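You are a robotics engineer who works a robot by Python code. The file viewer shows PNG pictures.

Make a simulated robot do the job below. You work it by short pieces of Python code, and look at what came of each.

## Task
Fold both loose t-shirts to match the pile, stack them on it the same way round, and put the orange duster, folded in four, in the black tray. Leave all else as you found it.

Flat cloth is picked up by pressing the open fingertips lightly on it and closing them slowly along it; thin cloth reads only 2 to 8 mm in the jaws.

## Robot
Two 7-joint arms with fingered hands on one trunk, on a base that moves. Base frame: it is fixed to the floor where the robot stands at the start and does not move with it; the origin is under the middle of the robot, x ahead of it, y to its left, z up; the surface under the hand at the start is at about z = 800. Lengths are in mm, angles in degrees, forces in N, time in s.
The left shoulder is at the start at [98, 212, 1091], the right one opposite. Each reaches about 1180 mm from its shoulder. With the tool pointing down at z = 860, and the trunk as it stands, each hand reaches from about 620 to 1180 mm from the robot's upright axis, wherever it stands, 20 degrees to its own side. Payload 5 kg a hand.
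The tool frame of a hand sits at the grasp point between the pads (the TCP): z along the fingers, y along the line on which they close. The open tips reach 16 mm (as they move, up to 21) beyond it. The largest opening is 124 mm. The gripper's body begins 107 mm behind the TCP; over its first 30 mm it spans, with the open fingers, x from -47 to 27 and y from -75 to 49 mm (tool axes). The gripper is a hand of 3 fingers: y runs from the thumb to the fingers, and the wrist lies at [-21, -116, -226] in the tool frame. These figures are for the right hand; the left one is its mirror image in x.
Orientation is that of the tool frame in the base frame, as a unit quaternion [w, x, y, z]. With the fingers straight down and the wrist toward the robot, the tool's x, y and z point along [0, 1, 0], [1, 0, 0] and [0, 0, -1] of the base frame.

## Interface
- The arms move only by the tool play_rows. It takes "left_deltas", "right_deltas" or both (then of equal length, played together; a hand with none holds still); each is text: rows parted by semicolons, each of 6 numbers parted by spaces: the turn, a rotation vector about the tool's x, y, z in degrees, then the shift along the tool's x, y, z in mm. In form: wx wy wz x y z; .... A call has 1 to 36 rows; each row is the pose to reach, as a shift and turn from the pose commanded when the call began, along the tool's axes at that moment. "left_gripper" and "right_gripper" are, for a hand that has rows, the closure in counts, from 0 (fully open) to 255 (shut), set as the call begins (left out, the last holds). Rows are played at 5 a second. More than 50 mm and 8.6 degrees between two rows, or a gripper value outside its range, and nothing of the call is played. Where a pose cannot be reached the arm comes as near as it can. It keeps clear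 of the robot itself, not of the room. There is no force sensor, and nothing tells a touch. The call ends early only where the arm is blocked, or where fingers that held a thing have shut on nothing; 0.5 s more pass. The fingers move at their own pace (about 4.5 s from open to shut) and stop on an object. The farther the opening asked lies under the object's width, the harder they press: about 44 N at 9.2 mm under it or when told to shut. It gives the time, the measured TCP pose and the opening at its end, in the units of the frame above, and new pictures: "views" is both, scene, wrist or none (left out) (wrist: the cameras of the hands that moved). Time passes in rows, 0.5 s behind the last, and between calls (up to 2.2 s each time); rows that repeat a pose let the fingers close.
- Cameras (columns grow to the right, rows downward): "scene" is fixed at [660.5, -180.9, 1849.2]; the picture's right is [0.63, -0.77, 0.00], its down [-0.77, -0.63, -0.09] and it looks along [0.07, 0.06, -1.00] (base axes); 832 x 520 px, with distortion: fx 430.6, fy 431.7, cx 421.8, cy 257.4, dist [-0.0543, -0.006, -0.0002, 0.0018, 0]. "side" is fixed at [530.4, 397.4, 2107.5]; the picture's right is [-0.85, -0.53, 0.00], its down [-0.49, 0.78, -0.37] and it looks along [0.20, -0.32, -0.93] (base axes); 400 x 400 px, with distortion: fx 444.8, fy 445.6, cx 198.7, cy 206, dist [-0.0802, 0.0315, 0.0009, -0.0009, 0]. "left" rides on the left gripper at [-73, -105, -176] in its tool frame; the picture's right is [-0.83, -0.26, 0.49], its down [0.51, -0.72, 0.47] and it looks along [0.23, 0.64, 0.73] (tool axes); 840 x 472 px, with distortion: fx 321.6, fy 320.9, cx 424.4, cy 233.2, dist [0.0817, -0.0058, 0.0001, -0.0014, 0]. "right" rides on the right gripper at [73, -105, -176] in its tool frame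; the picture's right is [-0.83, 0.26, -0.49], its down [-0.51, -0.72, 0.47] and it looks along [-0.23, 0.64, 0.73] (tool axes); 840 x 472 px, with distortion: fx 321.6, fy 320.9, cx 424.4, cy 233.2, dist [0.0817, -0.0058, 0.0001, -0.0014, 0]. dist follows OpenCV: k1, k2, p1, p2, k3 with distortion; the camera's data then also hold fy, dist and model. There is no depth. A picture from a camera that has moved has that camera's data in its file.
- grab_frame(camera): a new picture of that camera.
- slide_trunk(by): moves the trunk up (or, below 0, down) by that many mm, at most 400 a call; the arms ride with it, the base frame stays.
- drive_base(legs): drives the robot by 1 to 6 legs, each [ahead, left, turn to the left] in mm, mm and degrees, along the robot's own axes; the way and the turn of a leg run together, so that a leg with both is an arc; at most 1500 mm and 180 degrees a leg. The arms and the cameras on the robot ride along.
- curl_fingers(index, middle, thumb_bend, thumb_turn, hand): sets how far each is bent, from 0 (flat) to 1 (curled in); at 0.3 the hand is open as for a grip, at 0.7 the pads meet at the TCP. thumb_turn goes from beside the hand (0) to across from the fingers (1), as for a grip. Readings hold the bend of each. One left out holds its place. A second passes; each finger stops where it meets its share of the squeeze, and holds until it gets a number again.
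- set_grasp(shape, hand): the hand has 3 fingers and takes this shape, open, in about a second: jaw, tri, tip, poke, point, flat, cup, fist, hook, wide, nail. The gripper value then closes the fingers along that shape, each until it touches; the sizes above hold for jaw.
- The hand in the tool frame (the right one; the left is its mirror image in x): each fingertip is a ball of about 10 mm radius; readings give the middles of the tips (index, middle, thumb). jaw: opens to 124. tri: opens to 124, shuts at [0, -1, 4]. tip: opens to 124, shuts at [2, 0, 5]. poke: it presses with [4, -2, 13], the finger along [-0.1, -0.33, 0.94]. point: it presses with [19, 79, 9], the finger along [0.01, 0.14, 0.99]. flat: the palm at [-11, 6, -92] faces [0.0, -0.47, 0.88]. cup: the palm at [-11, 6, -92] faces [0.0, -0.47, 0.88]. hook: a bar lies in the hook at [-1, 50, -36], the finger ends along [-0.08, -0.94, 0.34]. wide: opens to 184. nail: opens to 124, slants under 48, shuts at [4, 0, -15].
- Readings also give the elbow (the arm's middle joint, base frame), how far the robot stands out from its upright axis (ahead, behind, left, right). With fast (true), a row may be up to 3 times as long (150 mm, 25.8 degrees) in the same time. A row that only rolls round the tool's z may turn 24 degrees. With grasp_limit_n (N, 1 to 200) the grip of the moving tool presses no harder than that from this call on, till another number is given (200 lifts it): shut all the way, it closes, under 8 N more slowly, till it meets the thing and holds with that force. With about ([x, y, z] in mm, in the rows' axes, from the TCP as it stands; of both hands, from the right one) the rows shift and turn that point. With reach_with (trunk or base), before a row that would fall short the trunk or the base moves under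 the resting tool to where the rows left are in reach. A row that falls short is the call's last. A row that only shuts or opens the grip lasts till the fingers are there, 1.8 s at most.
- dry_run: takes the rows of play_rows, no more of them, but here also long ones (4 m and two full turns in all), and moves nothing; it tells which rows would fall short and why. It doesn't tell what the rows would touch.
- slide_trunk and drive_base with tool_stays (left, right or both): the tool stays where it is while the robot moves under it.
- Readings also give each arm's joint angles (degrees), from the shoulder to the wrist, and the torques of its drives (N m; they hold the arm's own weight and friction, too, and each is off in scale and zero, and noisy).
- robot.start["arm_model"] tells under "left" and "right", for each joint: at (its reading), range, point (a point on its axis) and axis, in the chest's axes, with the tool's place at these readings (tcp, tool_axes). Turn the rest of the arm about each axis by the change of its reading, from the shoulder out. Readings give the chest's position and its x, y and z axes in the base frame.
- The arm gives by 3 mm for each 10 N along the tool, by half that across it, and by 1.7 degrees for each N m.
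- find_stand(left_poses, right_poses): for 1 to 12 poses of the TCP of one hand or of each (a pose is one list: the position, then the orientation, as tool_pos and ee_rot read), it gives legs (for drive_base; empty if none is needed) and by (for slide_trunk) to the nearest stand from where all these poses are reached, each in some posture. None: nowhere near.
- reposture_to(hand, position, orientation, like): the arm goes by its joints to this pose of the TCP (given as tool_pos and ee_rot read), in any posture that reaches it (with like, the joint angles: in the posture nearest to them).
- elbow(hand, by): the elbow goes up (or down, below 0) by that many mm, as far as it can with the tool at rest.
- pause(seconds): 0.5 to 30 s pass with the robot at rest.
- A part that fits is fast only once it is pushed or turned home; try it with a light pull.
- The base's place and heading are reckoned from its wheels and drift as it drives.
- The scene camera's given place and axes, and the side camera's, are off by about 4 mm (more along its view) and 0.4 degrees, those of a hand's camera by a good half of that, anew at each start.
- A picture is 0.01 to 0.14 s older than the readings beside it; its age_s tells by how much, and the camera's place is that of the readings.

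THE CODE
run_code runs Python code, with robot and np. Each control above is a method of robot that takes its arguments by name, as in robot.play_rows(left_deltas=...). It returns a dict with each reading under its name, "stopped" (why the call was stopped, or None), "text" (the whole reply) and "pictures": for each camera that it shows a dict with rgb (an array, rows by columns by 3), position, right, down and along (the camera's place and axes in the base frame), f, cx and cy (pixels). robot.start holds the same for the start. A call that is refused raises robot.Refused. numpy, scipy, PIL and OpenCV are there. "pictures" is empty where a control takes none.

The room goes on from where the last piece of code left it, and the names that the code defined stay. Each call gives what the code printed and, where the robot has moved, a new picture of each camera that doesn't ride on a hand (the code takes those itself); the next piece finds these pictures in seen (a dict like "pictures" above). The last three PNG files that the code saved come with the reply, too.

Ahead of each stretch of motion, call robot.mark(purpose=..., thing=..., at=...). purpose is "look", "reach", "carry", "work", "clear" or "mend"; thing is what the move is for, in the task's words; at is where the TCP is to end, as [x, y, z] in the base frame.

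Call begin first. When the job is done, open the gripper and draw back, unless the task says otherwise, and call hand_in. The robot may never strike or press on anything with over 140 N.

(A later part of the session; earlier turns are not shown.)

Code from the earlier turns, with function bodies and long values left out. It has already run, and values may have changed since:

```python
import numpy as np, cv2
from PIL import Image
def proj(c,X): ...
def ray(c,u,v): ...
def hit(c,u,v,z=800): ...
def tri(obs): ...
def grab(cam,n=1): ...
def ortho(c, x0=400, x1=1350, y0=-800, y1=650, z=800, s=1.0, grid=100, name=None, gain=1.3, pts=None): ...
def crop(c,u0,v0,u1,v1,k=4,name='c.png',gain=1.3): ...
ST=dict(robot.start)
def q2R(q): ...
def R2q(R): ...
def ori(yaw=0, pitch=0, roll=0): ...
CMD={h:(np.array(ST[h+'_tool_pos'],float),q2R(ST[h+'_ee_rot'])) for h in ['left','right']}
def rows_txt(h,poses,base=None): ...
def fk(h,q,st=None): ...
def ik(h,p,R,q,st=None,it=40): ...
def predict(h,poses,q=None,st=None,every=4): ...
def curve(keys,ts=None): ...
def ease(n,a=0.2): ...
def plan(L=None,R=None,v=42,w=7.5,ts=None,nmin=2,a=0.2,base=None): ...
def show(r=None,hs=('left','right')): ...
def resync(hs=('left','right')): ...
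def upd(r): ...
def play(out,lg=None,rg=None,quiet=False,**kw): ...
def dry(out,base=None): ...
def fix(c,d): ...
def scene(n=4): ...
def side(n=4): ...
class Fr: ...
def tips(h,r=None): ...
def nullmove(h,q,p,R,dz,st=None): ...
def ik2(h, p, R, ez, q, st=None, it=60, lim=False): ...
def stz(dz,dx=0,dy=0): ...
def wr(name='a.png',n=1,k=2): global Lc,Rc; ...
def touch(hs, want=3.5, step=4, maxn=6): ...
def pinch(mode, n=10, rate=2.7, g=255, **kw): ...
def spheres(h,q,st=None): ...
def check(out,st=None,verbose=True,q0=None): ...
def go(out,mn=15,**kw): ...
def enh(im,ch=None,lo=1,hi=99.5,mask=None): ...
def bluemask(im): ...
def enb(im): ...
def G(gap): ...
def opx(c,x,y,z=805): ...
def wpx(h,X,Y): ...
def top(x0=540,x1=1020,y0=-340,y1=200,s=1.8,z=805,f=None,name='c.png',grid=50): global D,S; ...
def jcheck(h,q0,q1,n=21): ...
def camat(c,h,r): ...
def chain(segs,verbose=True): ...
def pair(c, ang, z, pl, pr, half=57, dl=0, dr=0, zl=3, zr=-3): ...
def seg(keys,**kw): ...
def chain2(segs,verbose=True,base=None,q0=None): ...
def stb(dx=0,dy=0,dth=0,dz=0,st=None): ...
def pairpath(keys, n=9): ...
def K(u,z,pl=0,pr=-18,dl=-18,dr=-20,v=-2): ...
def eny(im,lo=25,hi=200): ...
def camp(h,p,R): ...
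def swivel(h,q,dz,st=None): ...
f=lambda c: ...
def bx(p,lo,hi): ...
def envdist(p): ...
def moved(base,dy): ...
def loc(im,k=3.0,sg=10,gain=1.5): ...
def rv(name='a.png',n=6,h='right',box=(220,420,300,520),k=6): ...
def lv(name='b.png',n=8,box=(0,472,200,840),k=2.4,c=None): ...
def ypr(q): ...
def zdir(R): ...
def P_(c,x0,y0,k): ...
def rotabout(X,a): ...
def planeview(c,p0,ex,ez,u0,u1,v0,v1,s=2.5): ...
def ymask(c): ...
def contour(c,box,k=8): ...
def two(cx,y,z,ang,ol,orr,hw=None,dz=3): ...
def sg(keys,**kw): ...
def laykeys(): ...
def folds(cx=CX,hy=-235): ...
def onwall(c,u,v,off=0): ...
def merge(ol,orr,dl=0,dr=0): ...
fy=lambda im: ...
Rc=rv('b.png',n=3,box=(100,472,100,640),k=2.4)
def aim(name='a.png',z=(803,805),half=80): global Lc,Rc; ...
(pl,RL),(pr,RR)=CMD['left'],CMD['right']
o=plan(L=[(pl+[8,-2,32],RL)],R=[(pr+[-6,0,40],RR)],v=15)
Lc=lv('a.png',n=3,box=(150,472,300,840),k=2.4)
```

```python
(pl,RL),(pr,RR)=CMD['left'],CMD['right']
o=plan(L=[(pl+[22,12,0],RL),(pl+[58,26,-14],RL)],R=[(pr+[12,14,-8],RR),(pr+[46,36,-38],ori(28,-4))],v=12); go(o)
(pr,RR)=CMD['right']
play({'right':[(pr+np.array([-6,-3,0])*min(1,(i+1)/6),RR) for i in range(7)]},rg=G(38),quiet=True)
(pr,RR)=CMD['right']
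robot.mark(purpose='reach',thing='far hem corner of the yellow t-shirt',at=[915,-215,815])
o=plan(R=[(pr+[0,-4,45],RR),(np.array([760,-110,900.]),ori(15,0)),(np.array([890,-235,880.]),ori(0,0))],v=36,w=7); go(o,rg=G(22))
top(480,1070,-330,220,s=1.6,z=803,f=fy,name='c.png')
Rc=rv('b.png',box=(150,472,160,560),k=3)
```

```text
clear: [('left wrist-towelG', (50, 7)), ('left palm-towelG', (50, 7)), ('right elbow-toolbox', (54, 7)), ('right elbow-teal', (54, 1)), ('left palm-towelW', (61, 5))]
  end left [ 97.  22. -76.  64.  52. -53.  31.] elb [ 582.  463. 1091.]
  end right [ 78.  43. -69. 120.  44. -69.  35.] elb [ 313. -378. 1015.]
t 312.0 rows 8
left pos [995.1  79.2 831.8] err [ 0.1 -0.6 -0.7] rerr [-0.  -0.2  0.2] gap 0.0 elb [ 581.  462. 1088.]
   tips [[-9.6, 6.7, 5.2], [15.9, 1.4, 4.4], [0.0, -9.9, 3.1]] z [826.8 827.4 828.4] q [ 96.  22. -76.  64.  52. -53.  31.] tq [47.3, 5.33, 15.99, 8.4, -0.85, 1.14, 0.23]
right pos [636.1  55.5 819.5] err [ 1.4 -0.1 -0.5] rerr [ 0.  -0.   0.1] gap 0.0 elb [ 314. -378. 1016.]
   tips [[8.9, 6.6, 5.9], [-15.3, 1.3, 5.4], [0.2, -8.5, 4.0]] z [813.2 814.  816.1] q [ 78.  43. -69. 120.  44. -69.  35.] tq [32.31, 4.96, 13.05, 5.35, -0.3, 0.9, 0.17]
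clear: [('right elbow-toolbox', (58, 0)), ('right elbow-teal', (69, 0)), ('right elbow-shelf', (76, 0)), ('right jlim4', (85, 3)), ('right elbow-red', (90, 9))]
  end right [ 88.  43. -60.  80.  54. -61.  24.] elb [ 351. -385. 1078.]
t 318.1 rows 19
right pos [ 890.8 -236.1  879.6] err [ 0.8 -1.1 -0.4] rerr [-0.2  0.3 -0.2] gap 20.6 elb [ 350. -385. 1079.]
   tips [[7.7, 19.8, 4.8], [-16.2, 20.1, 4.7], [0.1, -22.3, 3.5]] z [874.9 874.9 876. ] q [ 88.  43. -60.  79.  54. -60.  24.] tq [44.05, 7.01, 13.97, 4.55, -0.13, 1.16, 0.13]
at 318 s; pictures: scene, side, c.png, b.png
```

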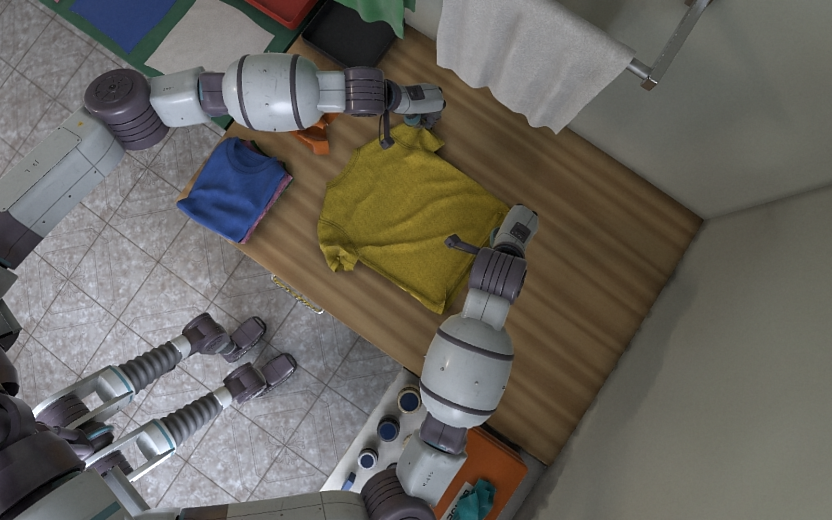

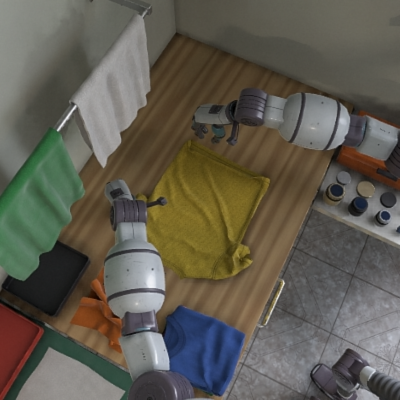

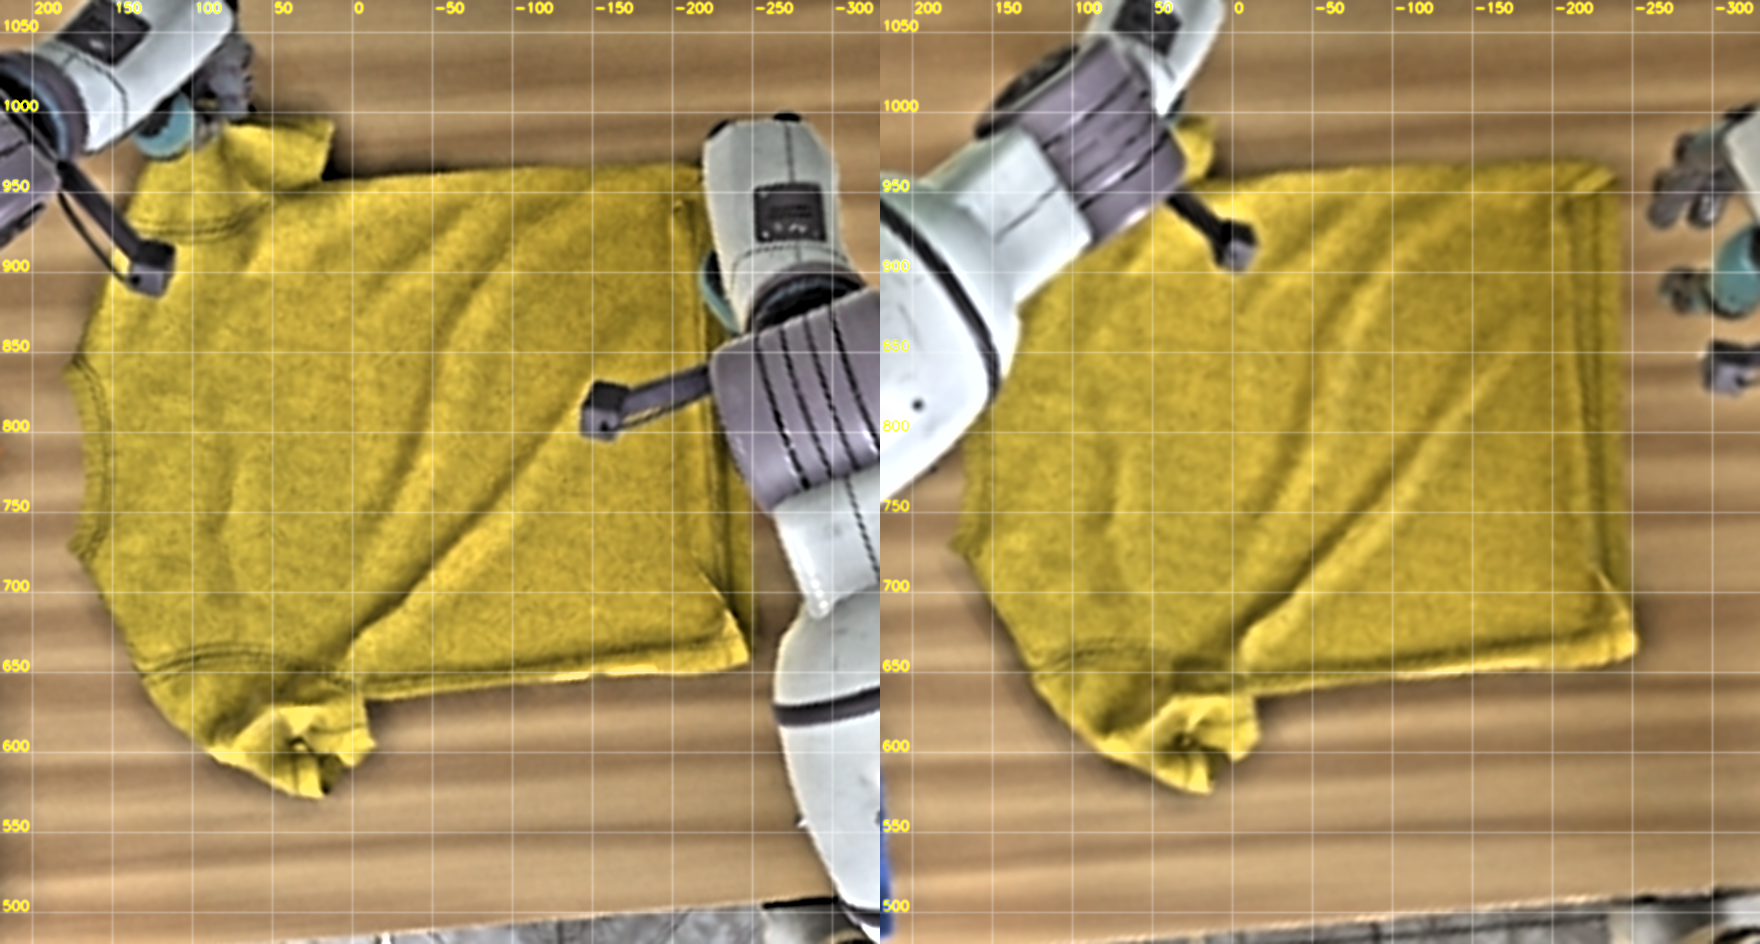

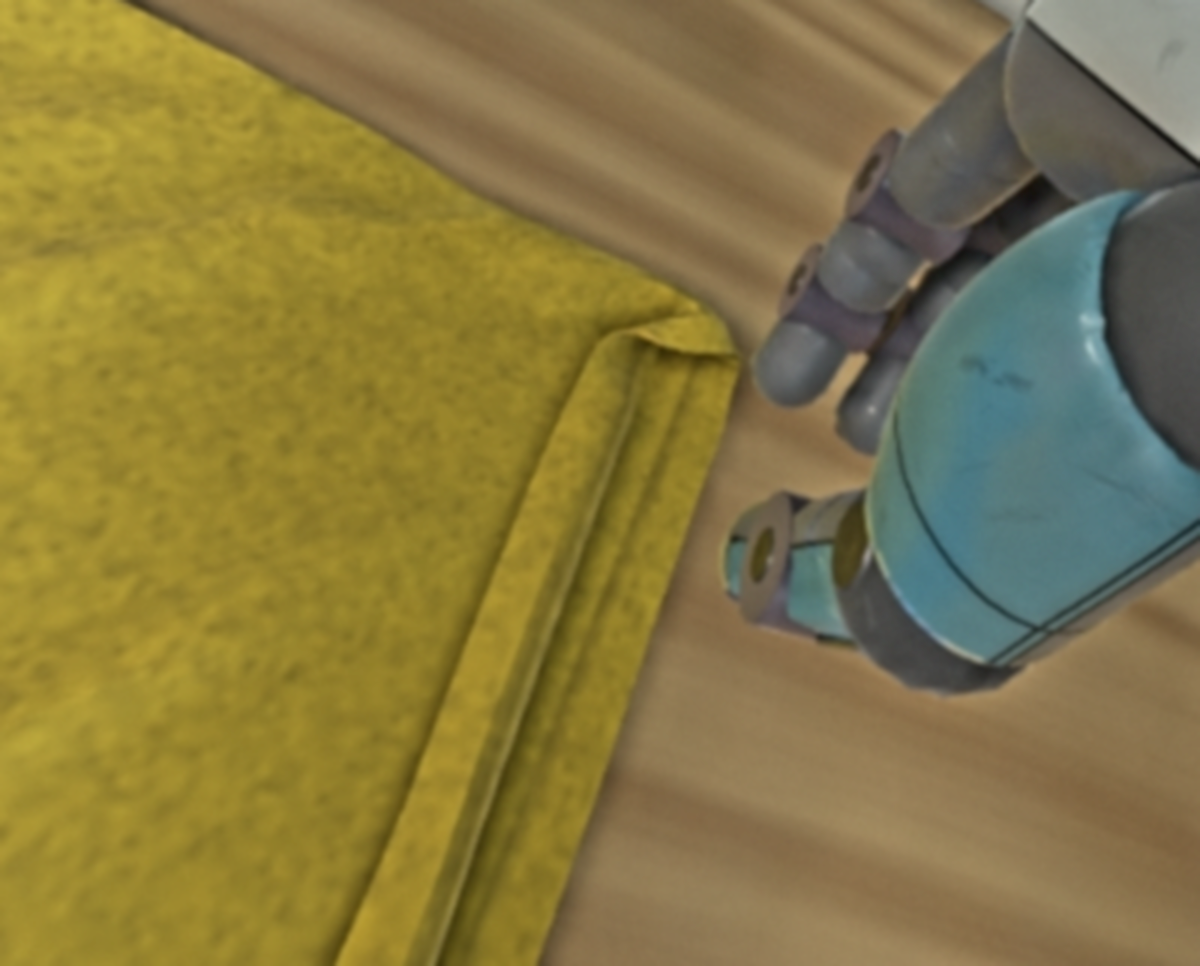

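```python
Rc=grab('right',8); D=side(10)
Image.fromarray(np.hstack([loc(ortho(Rc,800,990,-270,-150,z=799,s=4.5,grid=20,gain=1),1.5,20,1.25),loc(ortho(Rc,800,990,-270,-150,z=808,s=4.5,grid=20,gain=1),1.5,20,1.25),loc(ortho(D,800,990,-270,-150,z=806,s=4.5,grid=20,gain=1),2.5,20,1.25)])).save('a.png')
```

```text
at 318 s; pictures: a.png
```

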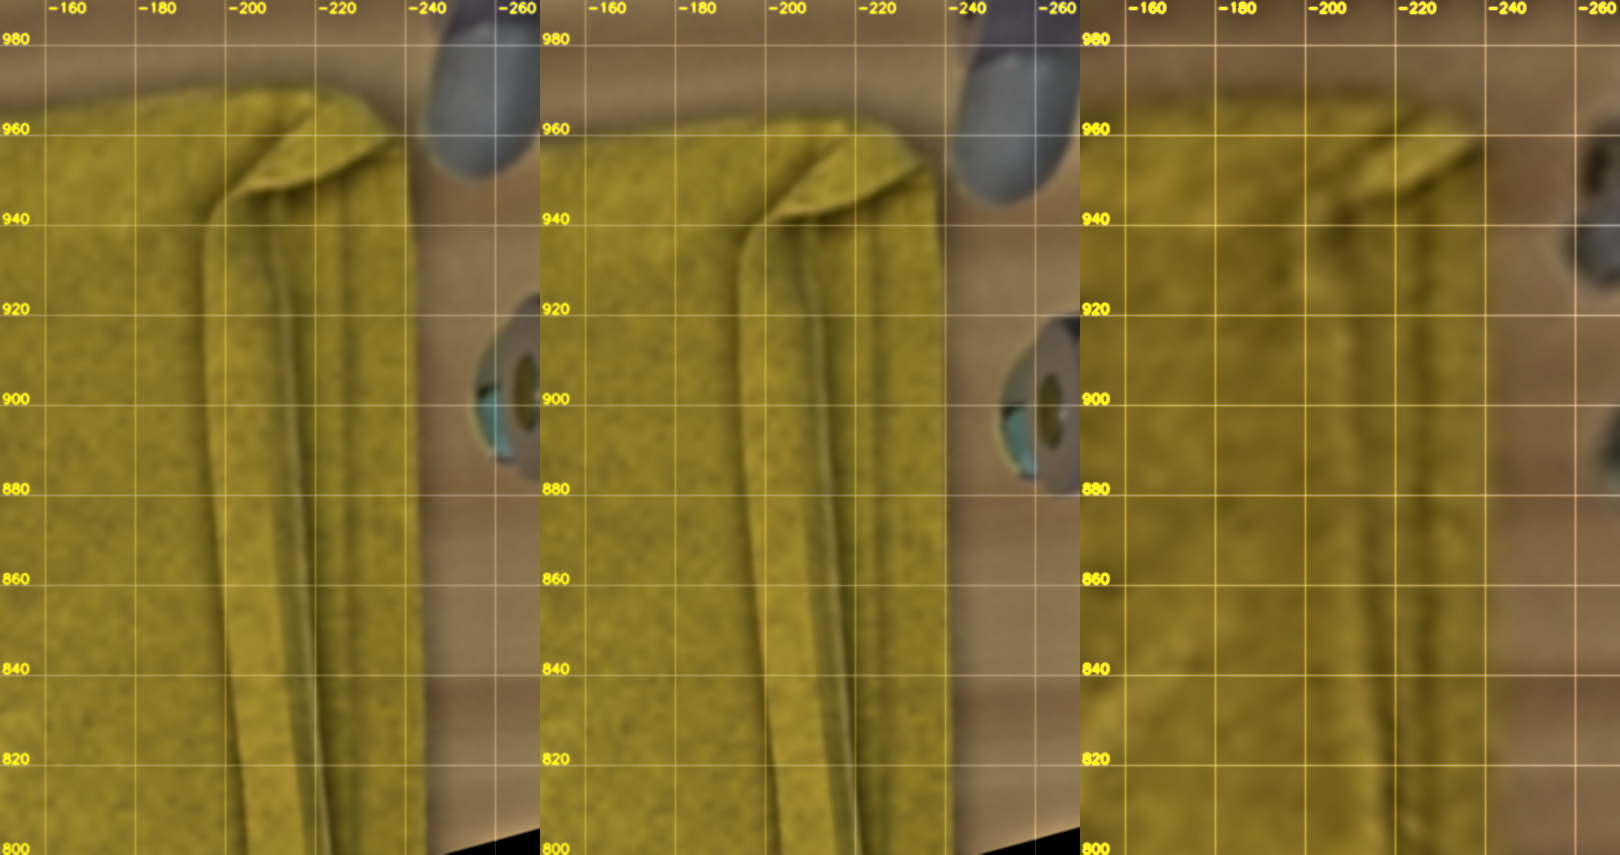

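```python
robot.mark(purpose='work',thing='hem of the yellow t-shirt',at=[917,-262,815])
R0=ori(0,1.5); A=np.array
o=plan(R=[(A([908,-175,850.]),R0),(A([914,-166,816.]),R0)],v=22); go(o,quiet=True)
o=plan(R=[(A([915,-215,815.]),R0),(A([917,-255,815.]),R0),(A([925,-268,830.]),R0),(A([935,-245,850.]),R0)],v=13); go(o)
Rc=grab('right',6)
Image.fromarray(np.hstack([loc(ortho(Rc,830,1000,-290,-150,z=799,s=4.5,grid=20,gain=1,pts=tips('right')),1.5,20,1.25)])).save('a.png')
top(540,1070,-330,220,s=1.6,z=803,f=fy,name='c.png')
```

```text
clear: [('right palm-table', (84, 6)), ('right elbow-toolbox', (98, 6)), ('right elbow-shelf', (101, 6)), ('right palm-towelW', (106, 2)), ('right elbow-teal', (109, 0))]
  end right [ 86.  36. -62.  76.  46. -57.  30.] elb [ 377. -342. 1046.]
clear: [('right palm-table', (83, 8)), ('right elbow-toolbox', (97, 2)), ('right elbow-shelf', (101, 0)), ('right palm-towelW', (102, 14)), ('right elbow-teal', (108, 8))]
  end right [ 89.  38. -61.  69.  54. -55.  19.] elb [ 379. -355. 1072.]
t 323.4 rows 15
right pos [ 935.7 -245.7  849.2] err [ 0.7 -0.7 -0.8] rerr [ 0.1 -0.1 -0.2] gap 20.6 elb [ 380. -353. 1069.]
   tips [[7.7, 19.8, 4.8], [-16.2, 20.1, 4.7], [0.1, -22.3, 3.5]] z [844.9 845.  845.2] q [ 89.  38. -60.  68.  54. -55.  19.] tq [47.79, 6.91, 13.36, 4.18, 0.0, 1.14, 0.06]
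at 323 s; pictures: scene, side, a.png, c.png
```

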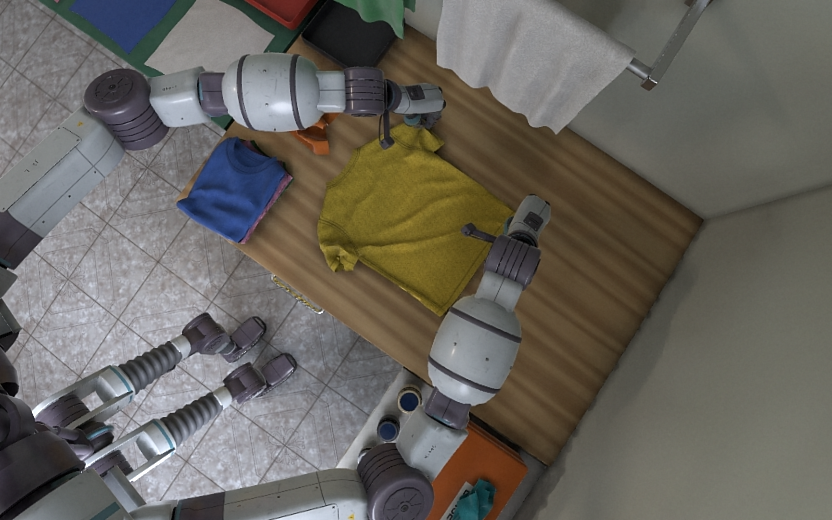

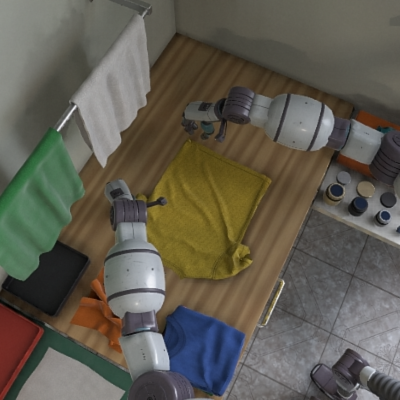

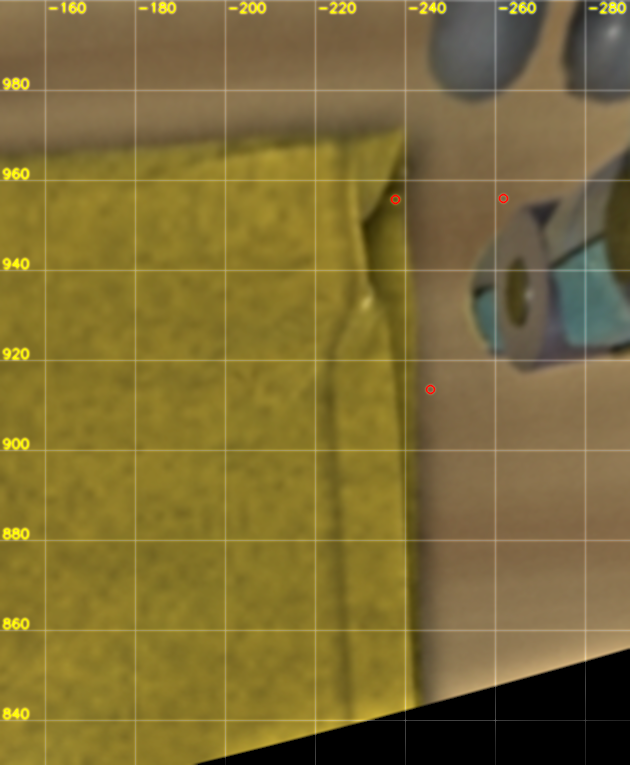

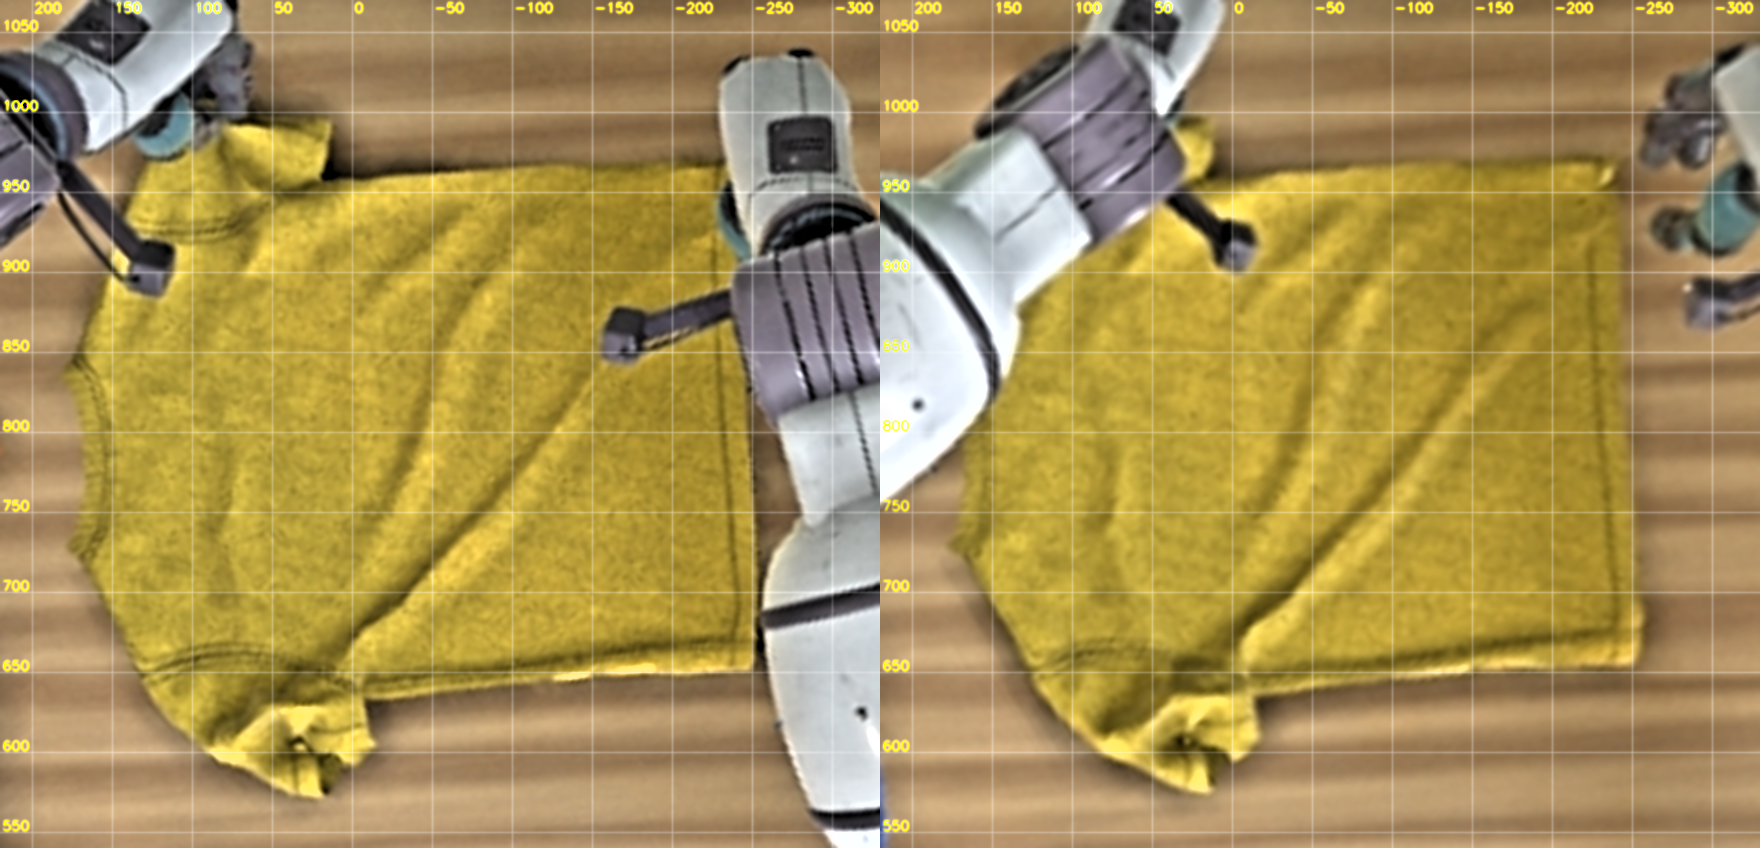

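```python
robot.mark(purpose='reach',thing='far hem corner of the yellow t-shirt',at=[944,-219,812])
R0=ori(2,1.5)
o=plan(R=[(A([943,-222,828.]),R0),(A([944,-219,811.5]),R0)],v=14); go(o)
touch(['right'],want=3.0,step=3)
pinch({'right':-1},n=7)
robot.mark(purpose='work',thing='yellow t-shirt, far side fold',at=[773,67,840])
(pl,RL),(pr,RR)=CMD['left'],CMD['right']
o=plan(L=[(A([975,78,868.]),ori(-20,3))],R=[(A([929,-220,828.]),ori(2,3))],v=14); go(o)
wr('a.png',n=3)
```

```text
clear: [('right palm-table', (79, 4)), ('right palm-towelW', (99, 1)), ('right elbow-shelf', (109, 4)), ('right elbow-toolbox', (110, 4)), ('right fore-shelf', (124, 4))]
  end right [ 87.  35. -61.  66.  53. -52.  18.] elb [ 390. -334. 1053.]
t 324.8 rows 5
right pos [ 945.  -219.2  811.1] err [ 1.  -0.2 -0.4] rerr [ 0.  -0.   0.2] gap 20.6 elb [ 391. -334. 1055.]
   tips [[7.7, 19.8, 4.8], [-16.2, 20.1, 4.7], [0.1, -22.3, 3.5]] z [806.8 806.9 807. ] q [ 88.  35. -62.  65.  53. -52.  18.] tq [47.2, 5.04, 12.31, 5.39, -0.04, 1.02, 0.24]
{'right': (809.9, np.float64(1.4))}
{'right': (809.7, np.float64(2.8))}
t 327.5 rows 7
right pos [ 936.3 -220.   808. ] err [ 1.1 -0.7  1.1] rerr [-0.   0.1  0.1] gap 0.0 elb [ 384. -340. 1052.]
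   tips [[9.4, 3.2, 4.4], [-17.2, 0.1, 1.9], [-2.5, -2.7, 3.3]] z [803.7 806.1 804.6] q [ 87.  36. -61.  67.  52. -52.  19.] tq [42.96, 6.63, 11.55, 3.86, 0.04, 0.83, 0.05]
clear: [('left palm-towelW', (45, 3)), ('left palm-towelG', (51, 0)), ('left wrist-towelG', (56, 0)), ('right palm-table', (79, 0)), ('left wrist-towelW', (85, 0))]
  end left [ 97.  24. -75.  72.  46. -58.  42.] elb [ 579.  482. 1097.]
  end right [ 87.  38. -61.  71.  52. -53.  21.] elb [ 373. -353. 1056.]
t 329.3 rows 4
left pos [974.9  77.9 867. ] err [-0.1 -0.1 -1. ] rerr [-0.1 -0.   0. ] gap 0.0 elb [ 580.  483. 1099.]
   tips [[-9.6, 6.7, 5.2], [15.9, 1.4, 4.4], [0.0, -9.9, 3.1]] z [862.2 862.7 863.4] q [ 98.  24. -76.  72.  46. -58.  42.] tq [46.62, 4.49, 17.48, 7.77, -0.87, 0.82, 0.07]
right pos [ 930.  -219.9  827.4] err [ 1.   0.1 -0.6] rerr [0.3 0.2 0.1] gap 0.0 elb [ 374. -352. 1055.]
   tips [[10.2, 3.0, 5.2], [-15.6, 1.3, 3.2], [-3.8, -1.2, 2.7]] z [822.4 824.2 824.6] q [ 87.  38. -61.  71.  52. -53.  20.] tq [46.82, 7.3, 13.5, 4.61, 0.12, 1.04, 0.11]
at 329 s; pictures: scene, side, a.png
```

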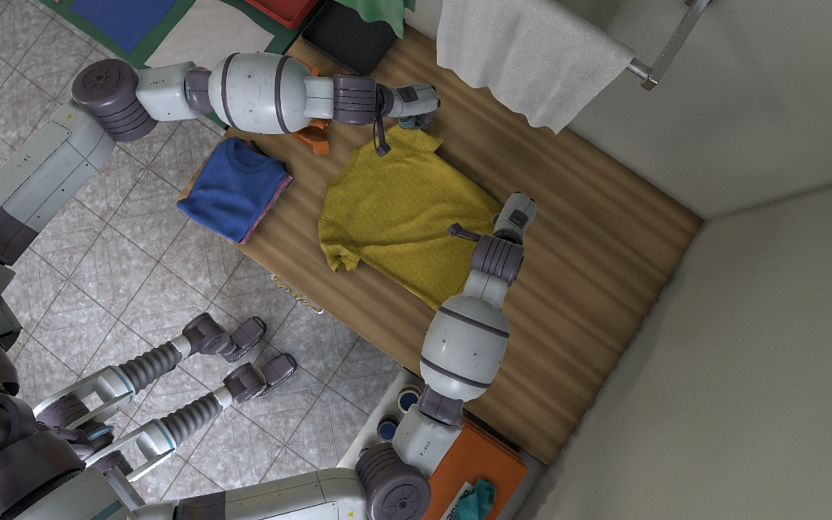

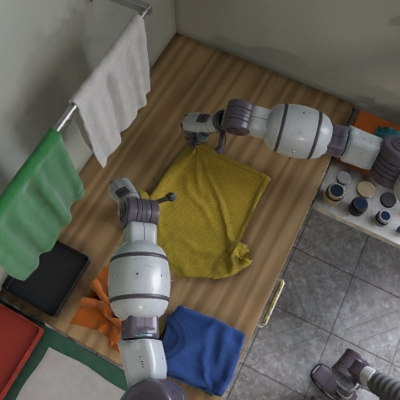

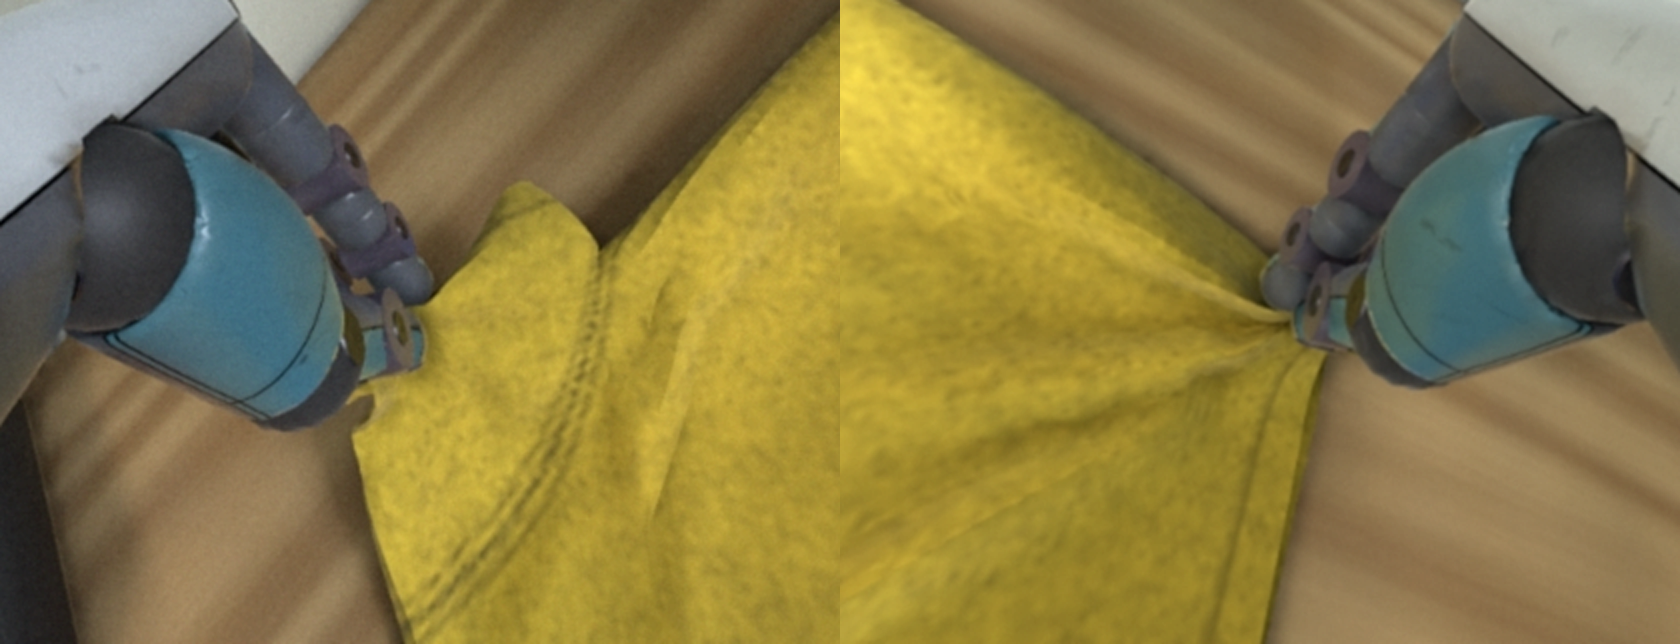

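```python
Rc=rv('b.png',n=8,box=(230,400,330,500),k=6)
D=side(12); S=scene(8)
Image.fromarray(np.hstack([loc(ortho(c,840,1000,-290,-130,z=812,s=5,grid=20,gain=1,pts=tips('right')),2,20,1.25) for c in (S,D)])).save('a.png')
```

```text
at 329 s; pictures: b.png, a.png
```

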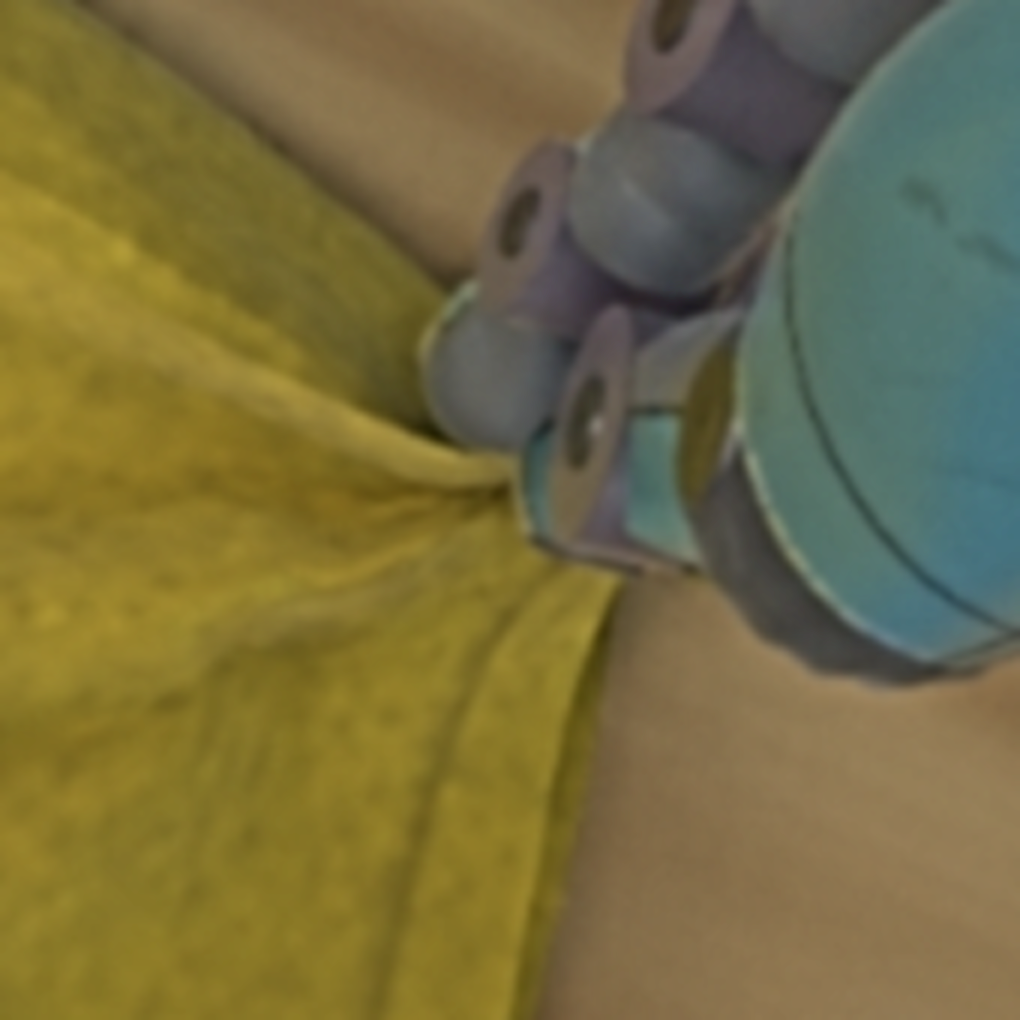

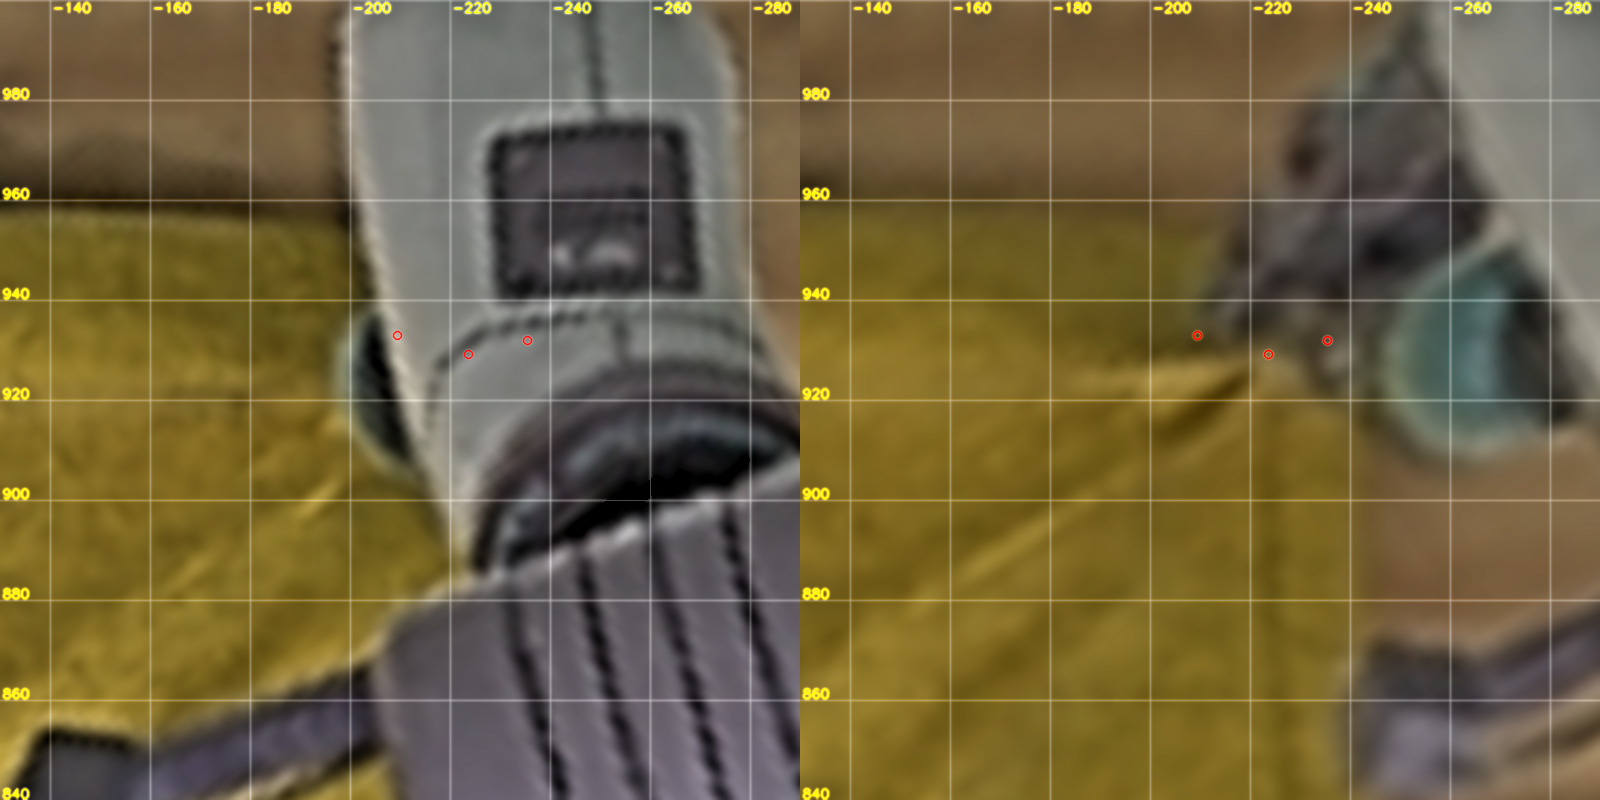

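```python
robot.mark(purpose='mend',thing='far hem corner of the yellow t-shirt',at=[948,-219,810])
o=plan(R=[(A([940,-219,818.]),R0)],v=12); go(o,quiet=True)
play({'right':[(A([940+1.5*i,-219,818.+max(0,i-3)*4]),R0) for i in range(1,8)]},rg=G(27))
Rc=grab('right',6)
Image.fromarray(np.hstack([loc(ortho(Rc,860,1000,-270,-150,z=799,s=6,grid=20,gain=1,pts=tips('right')),1.5,20,1.25),loc(ortho(side(10),860,1000,-270,-150,z=805,s=6,grid=20,gain=1,pts=tips('right')),2,20,1.25)])).save('a.png')
```

```text
clear: [('right palm-table', (86, 1)), ('right elbow-toolbox', (105, 0)), ('right elbow-shelf', (110, 0)), ('right palm-towelW', (111, 1)), ('right elbow-teal', (121, 0))]
  end right [ 88.  36. -61.  67.  53. -53.  18.] elb [ 387. -339. 1055.]
t 332.2 rows 7
right pos [ 951.7 -219.5  833.5] err [ 1.2 -0.5 -0.5] rerr [-0.3  0.1  0.2] gap 27.3 elb [ 396. -335. 1065.]
   tips [[7.6, 23.1, 4.9], [-14.7, 23.1, 4.9], [0.0, -24.6, 2.9]] z [829.3 829.3 829.8] q [ 89.  35. -61.  65.  54. -53.  18.] tq [47.69, 4.88, 12.61, 5.08, 0.01, 1.11, 0.17]
at 332 s; pictures: scene, side, a.png
```

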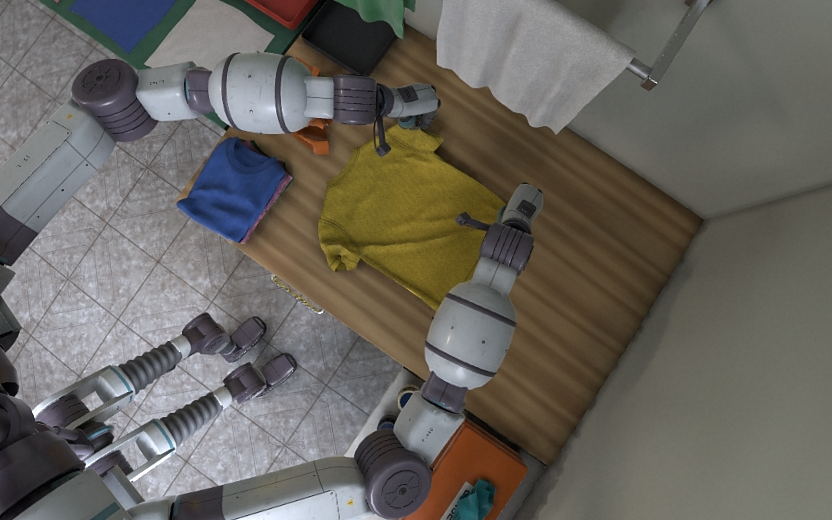

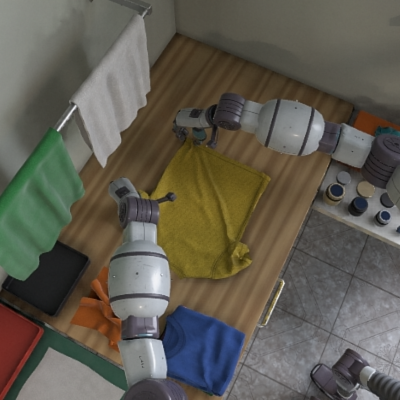

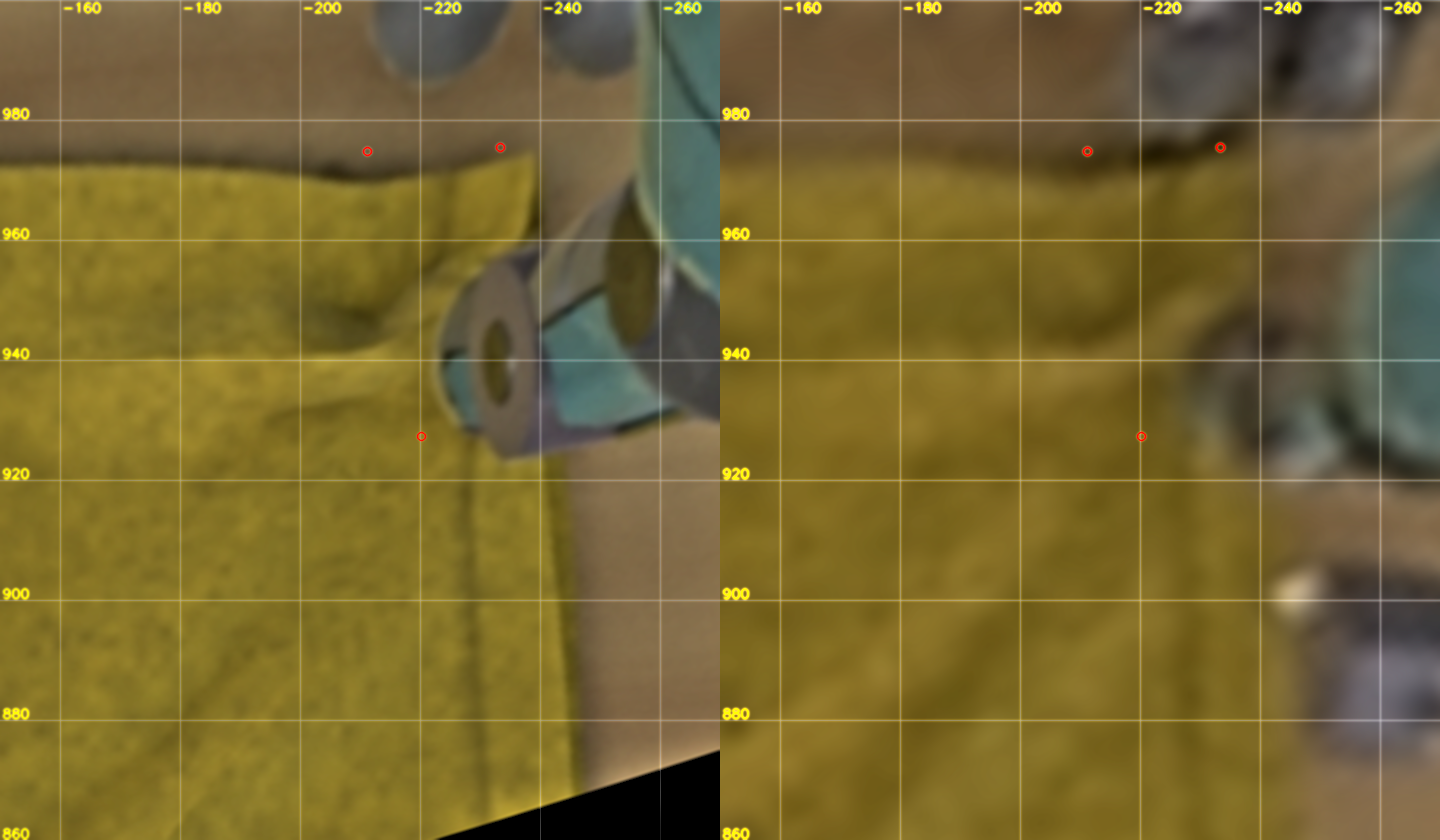

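```python
R1=ori(2,-2.5)
o=plan(R=[(A([953.5,-217,809.]),R1)],v=9); go(o)
touch(['right'],want=2.5,step=3)
pinch({'right':-1},n=8)
robot.mark(purpose='work',thing='yellow t-shirt, far side fold',at=[773,67,840])
o=plan(R=[(A([932,-218,830.]),ori(2,2))],v=10); go(o)
Rc=rv('b.png',n=8,box=(230,400,330,500),k=6)
D=side(12); S=scene(8)
Image.fromarray(np.hstack([loc(ortho(c,840,1000,-290,-130,z=812,s=5,grid=20,gain=1,pts=tips('right')),2,20,1.25) for c in (S,D)])).save('a.png')
```

```text
clear: [('right palm-table', (78, 3)), ('right palm-towelW', (95, 0)), ('right elbow-shelf', (119, 2)), ('right wrist-towelW', (120, 3)), ('right elbow-toolbox', (121, 0))]
  end right [ 90.  32. -62.  60.  56. -55.  14.] elb [ 412. -315. 1064.]
t 333.4 rows 4
right pos [ 955.  -217.3  809.1] err [ 1.5 -0.3  0.1] rerr [ 0.  -0.   0.1] gap 27.3 elb [ 413. -313. 1063.]
   tips [[7.6, 23.1, 4.9], [-14.7, 23.1, 4.9], [0.0, -24.6, 2.9]] z [803.2 803.2 807.3] q [ 90.  32. -62.  59.  56. -55.  14.] tq [49.96, 5.16, 11.49, 5.75, 0.11, 0.94, 0.2]
{'right': (808.6, np.float64(2.6))}
t 335.9 rows 8
right pos [ 942.  -216.7  808. ] err [0.6 0.7 2. ] rerr [ 0.  -0.   0.1] gap 0.0 elb [ 402. -324. 1059.]
   tips [[8.8, 4.5, 4.5], [-16.3, 2.0, 3.8], [-1.5, -8.3, 2.8]] z [803.3 804.1 805.6] q [ 89.  33. -62.  62.  55. -56.  16.] tq [44.92, 5.32, 10.79, 4.55, -0.14, 0.82, 0.13]
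clear: [('right palm-table', (82, 0)), ('right elbow-toolbox', (107, 2)), ('right palm-towelW', (109, 2)), ('right elbow-shelf', (114, 2)), ('right elbow-teal', (121, 2))]
  end right [ 87.  37. -61.  70.  52. -54.  20.] elb [ 379. -348. 1059.]
t 337.7 rows 3
right pos [ 932.9 -217.9  828.9] err [ 0.9  0.1 -1.1] rerr [-0.   0.2  0.1] gap 0.0 elb [ 380. -349. 1060.]
   tips [[8.8, 4.5, 4.5], [-15.4, 0.6, 4.4], [-1.5, -8.3, 2.8]] z [824.6 824.5 825.8] q [ 88.  37. -62.  70.  53. -53.  20.] tq [46.4, 5.79, 13.17, 4.52, -0.07, 1.16, 0.11]
at 338 s; pictures: scene, side, b.png, a.png
```

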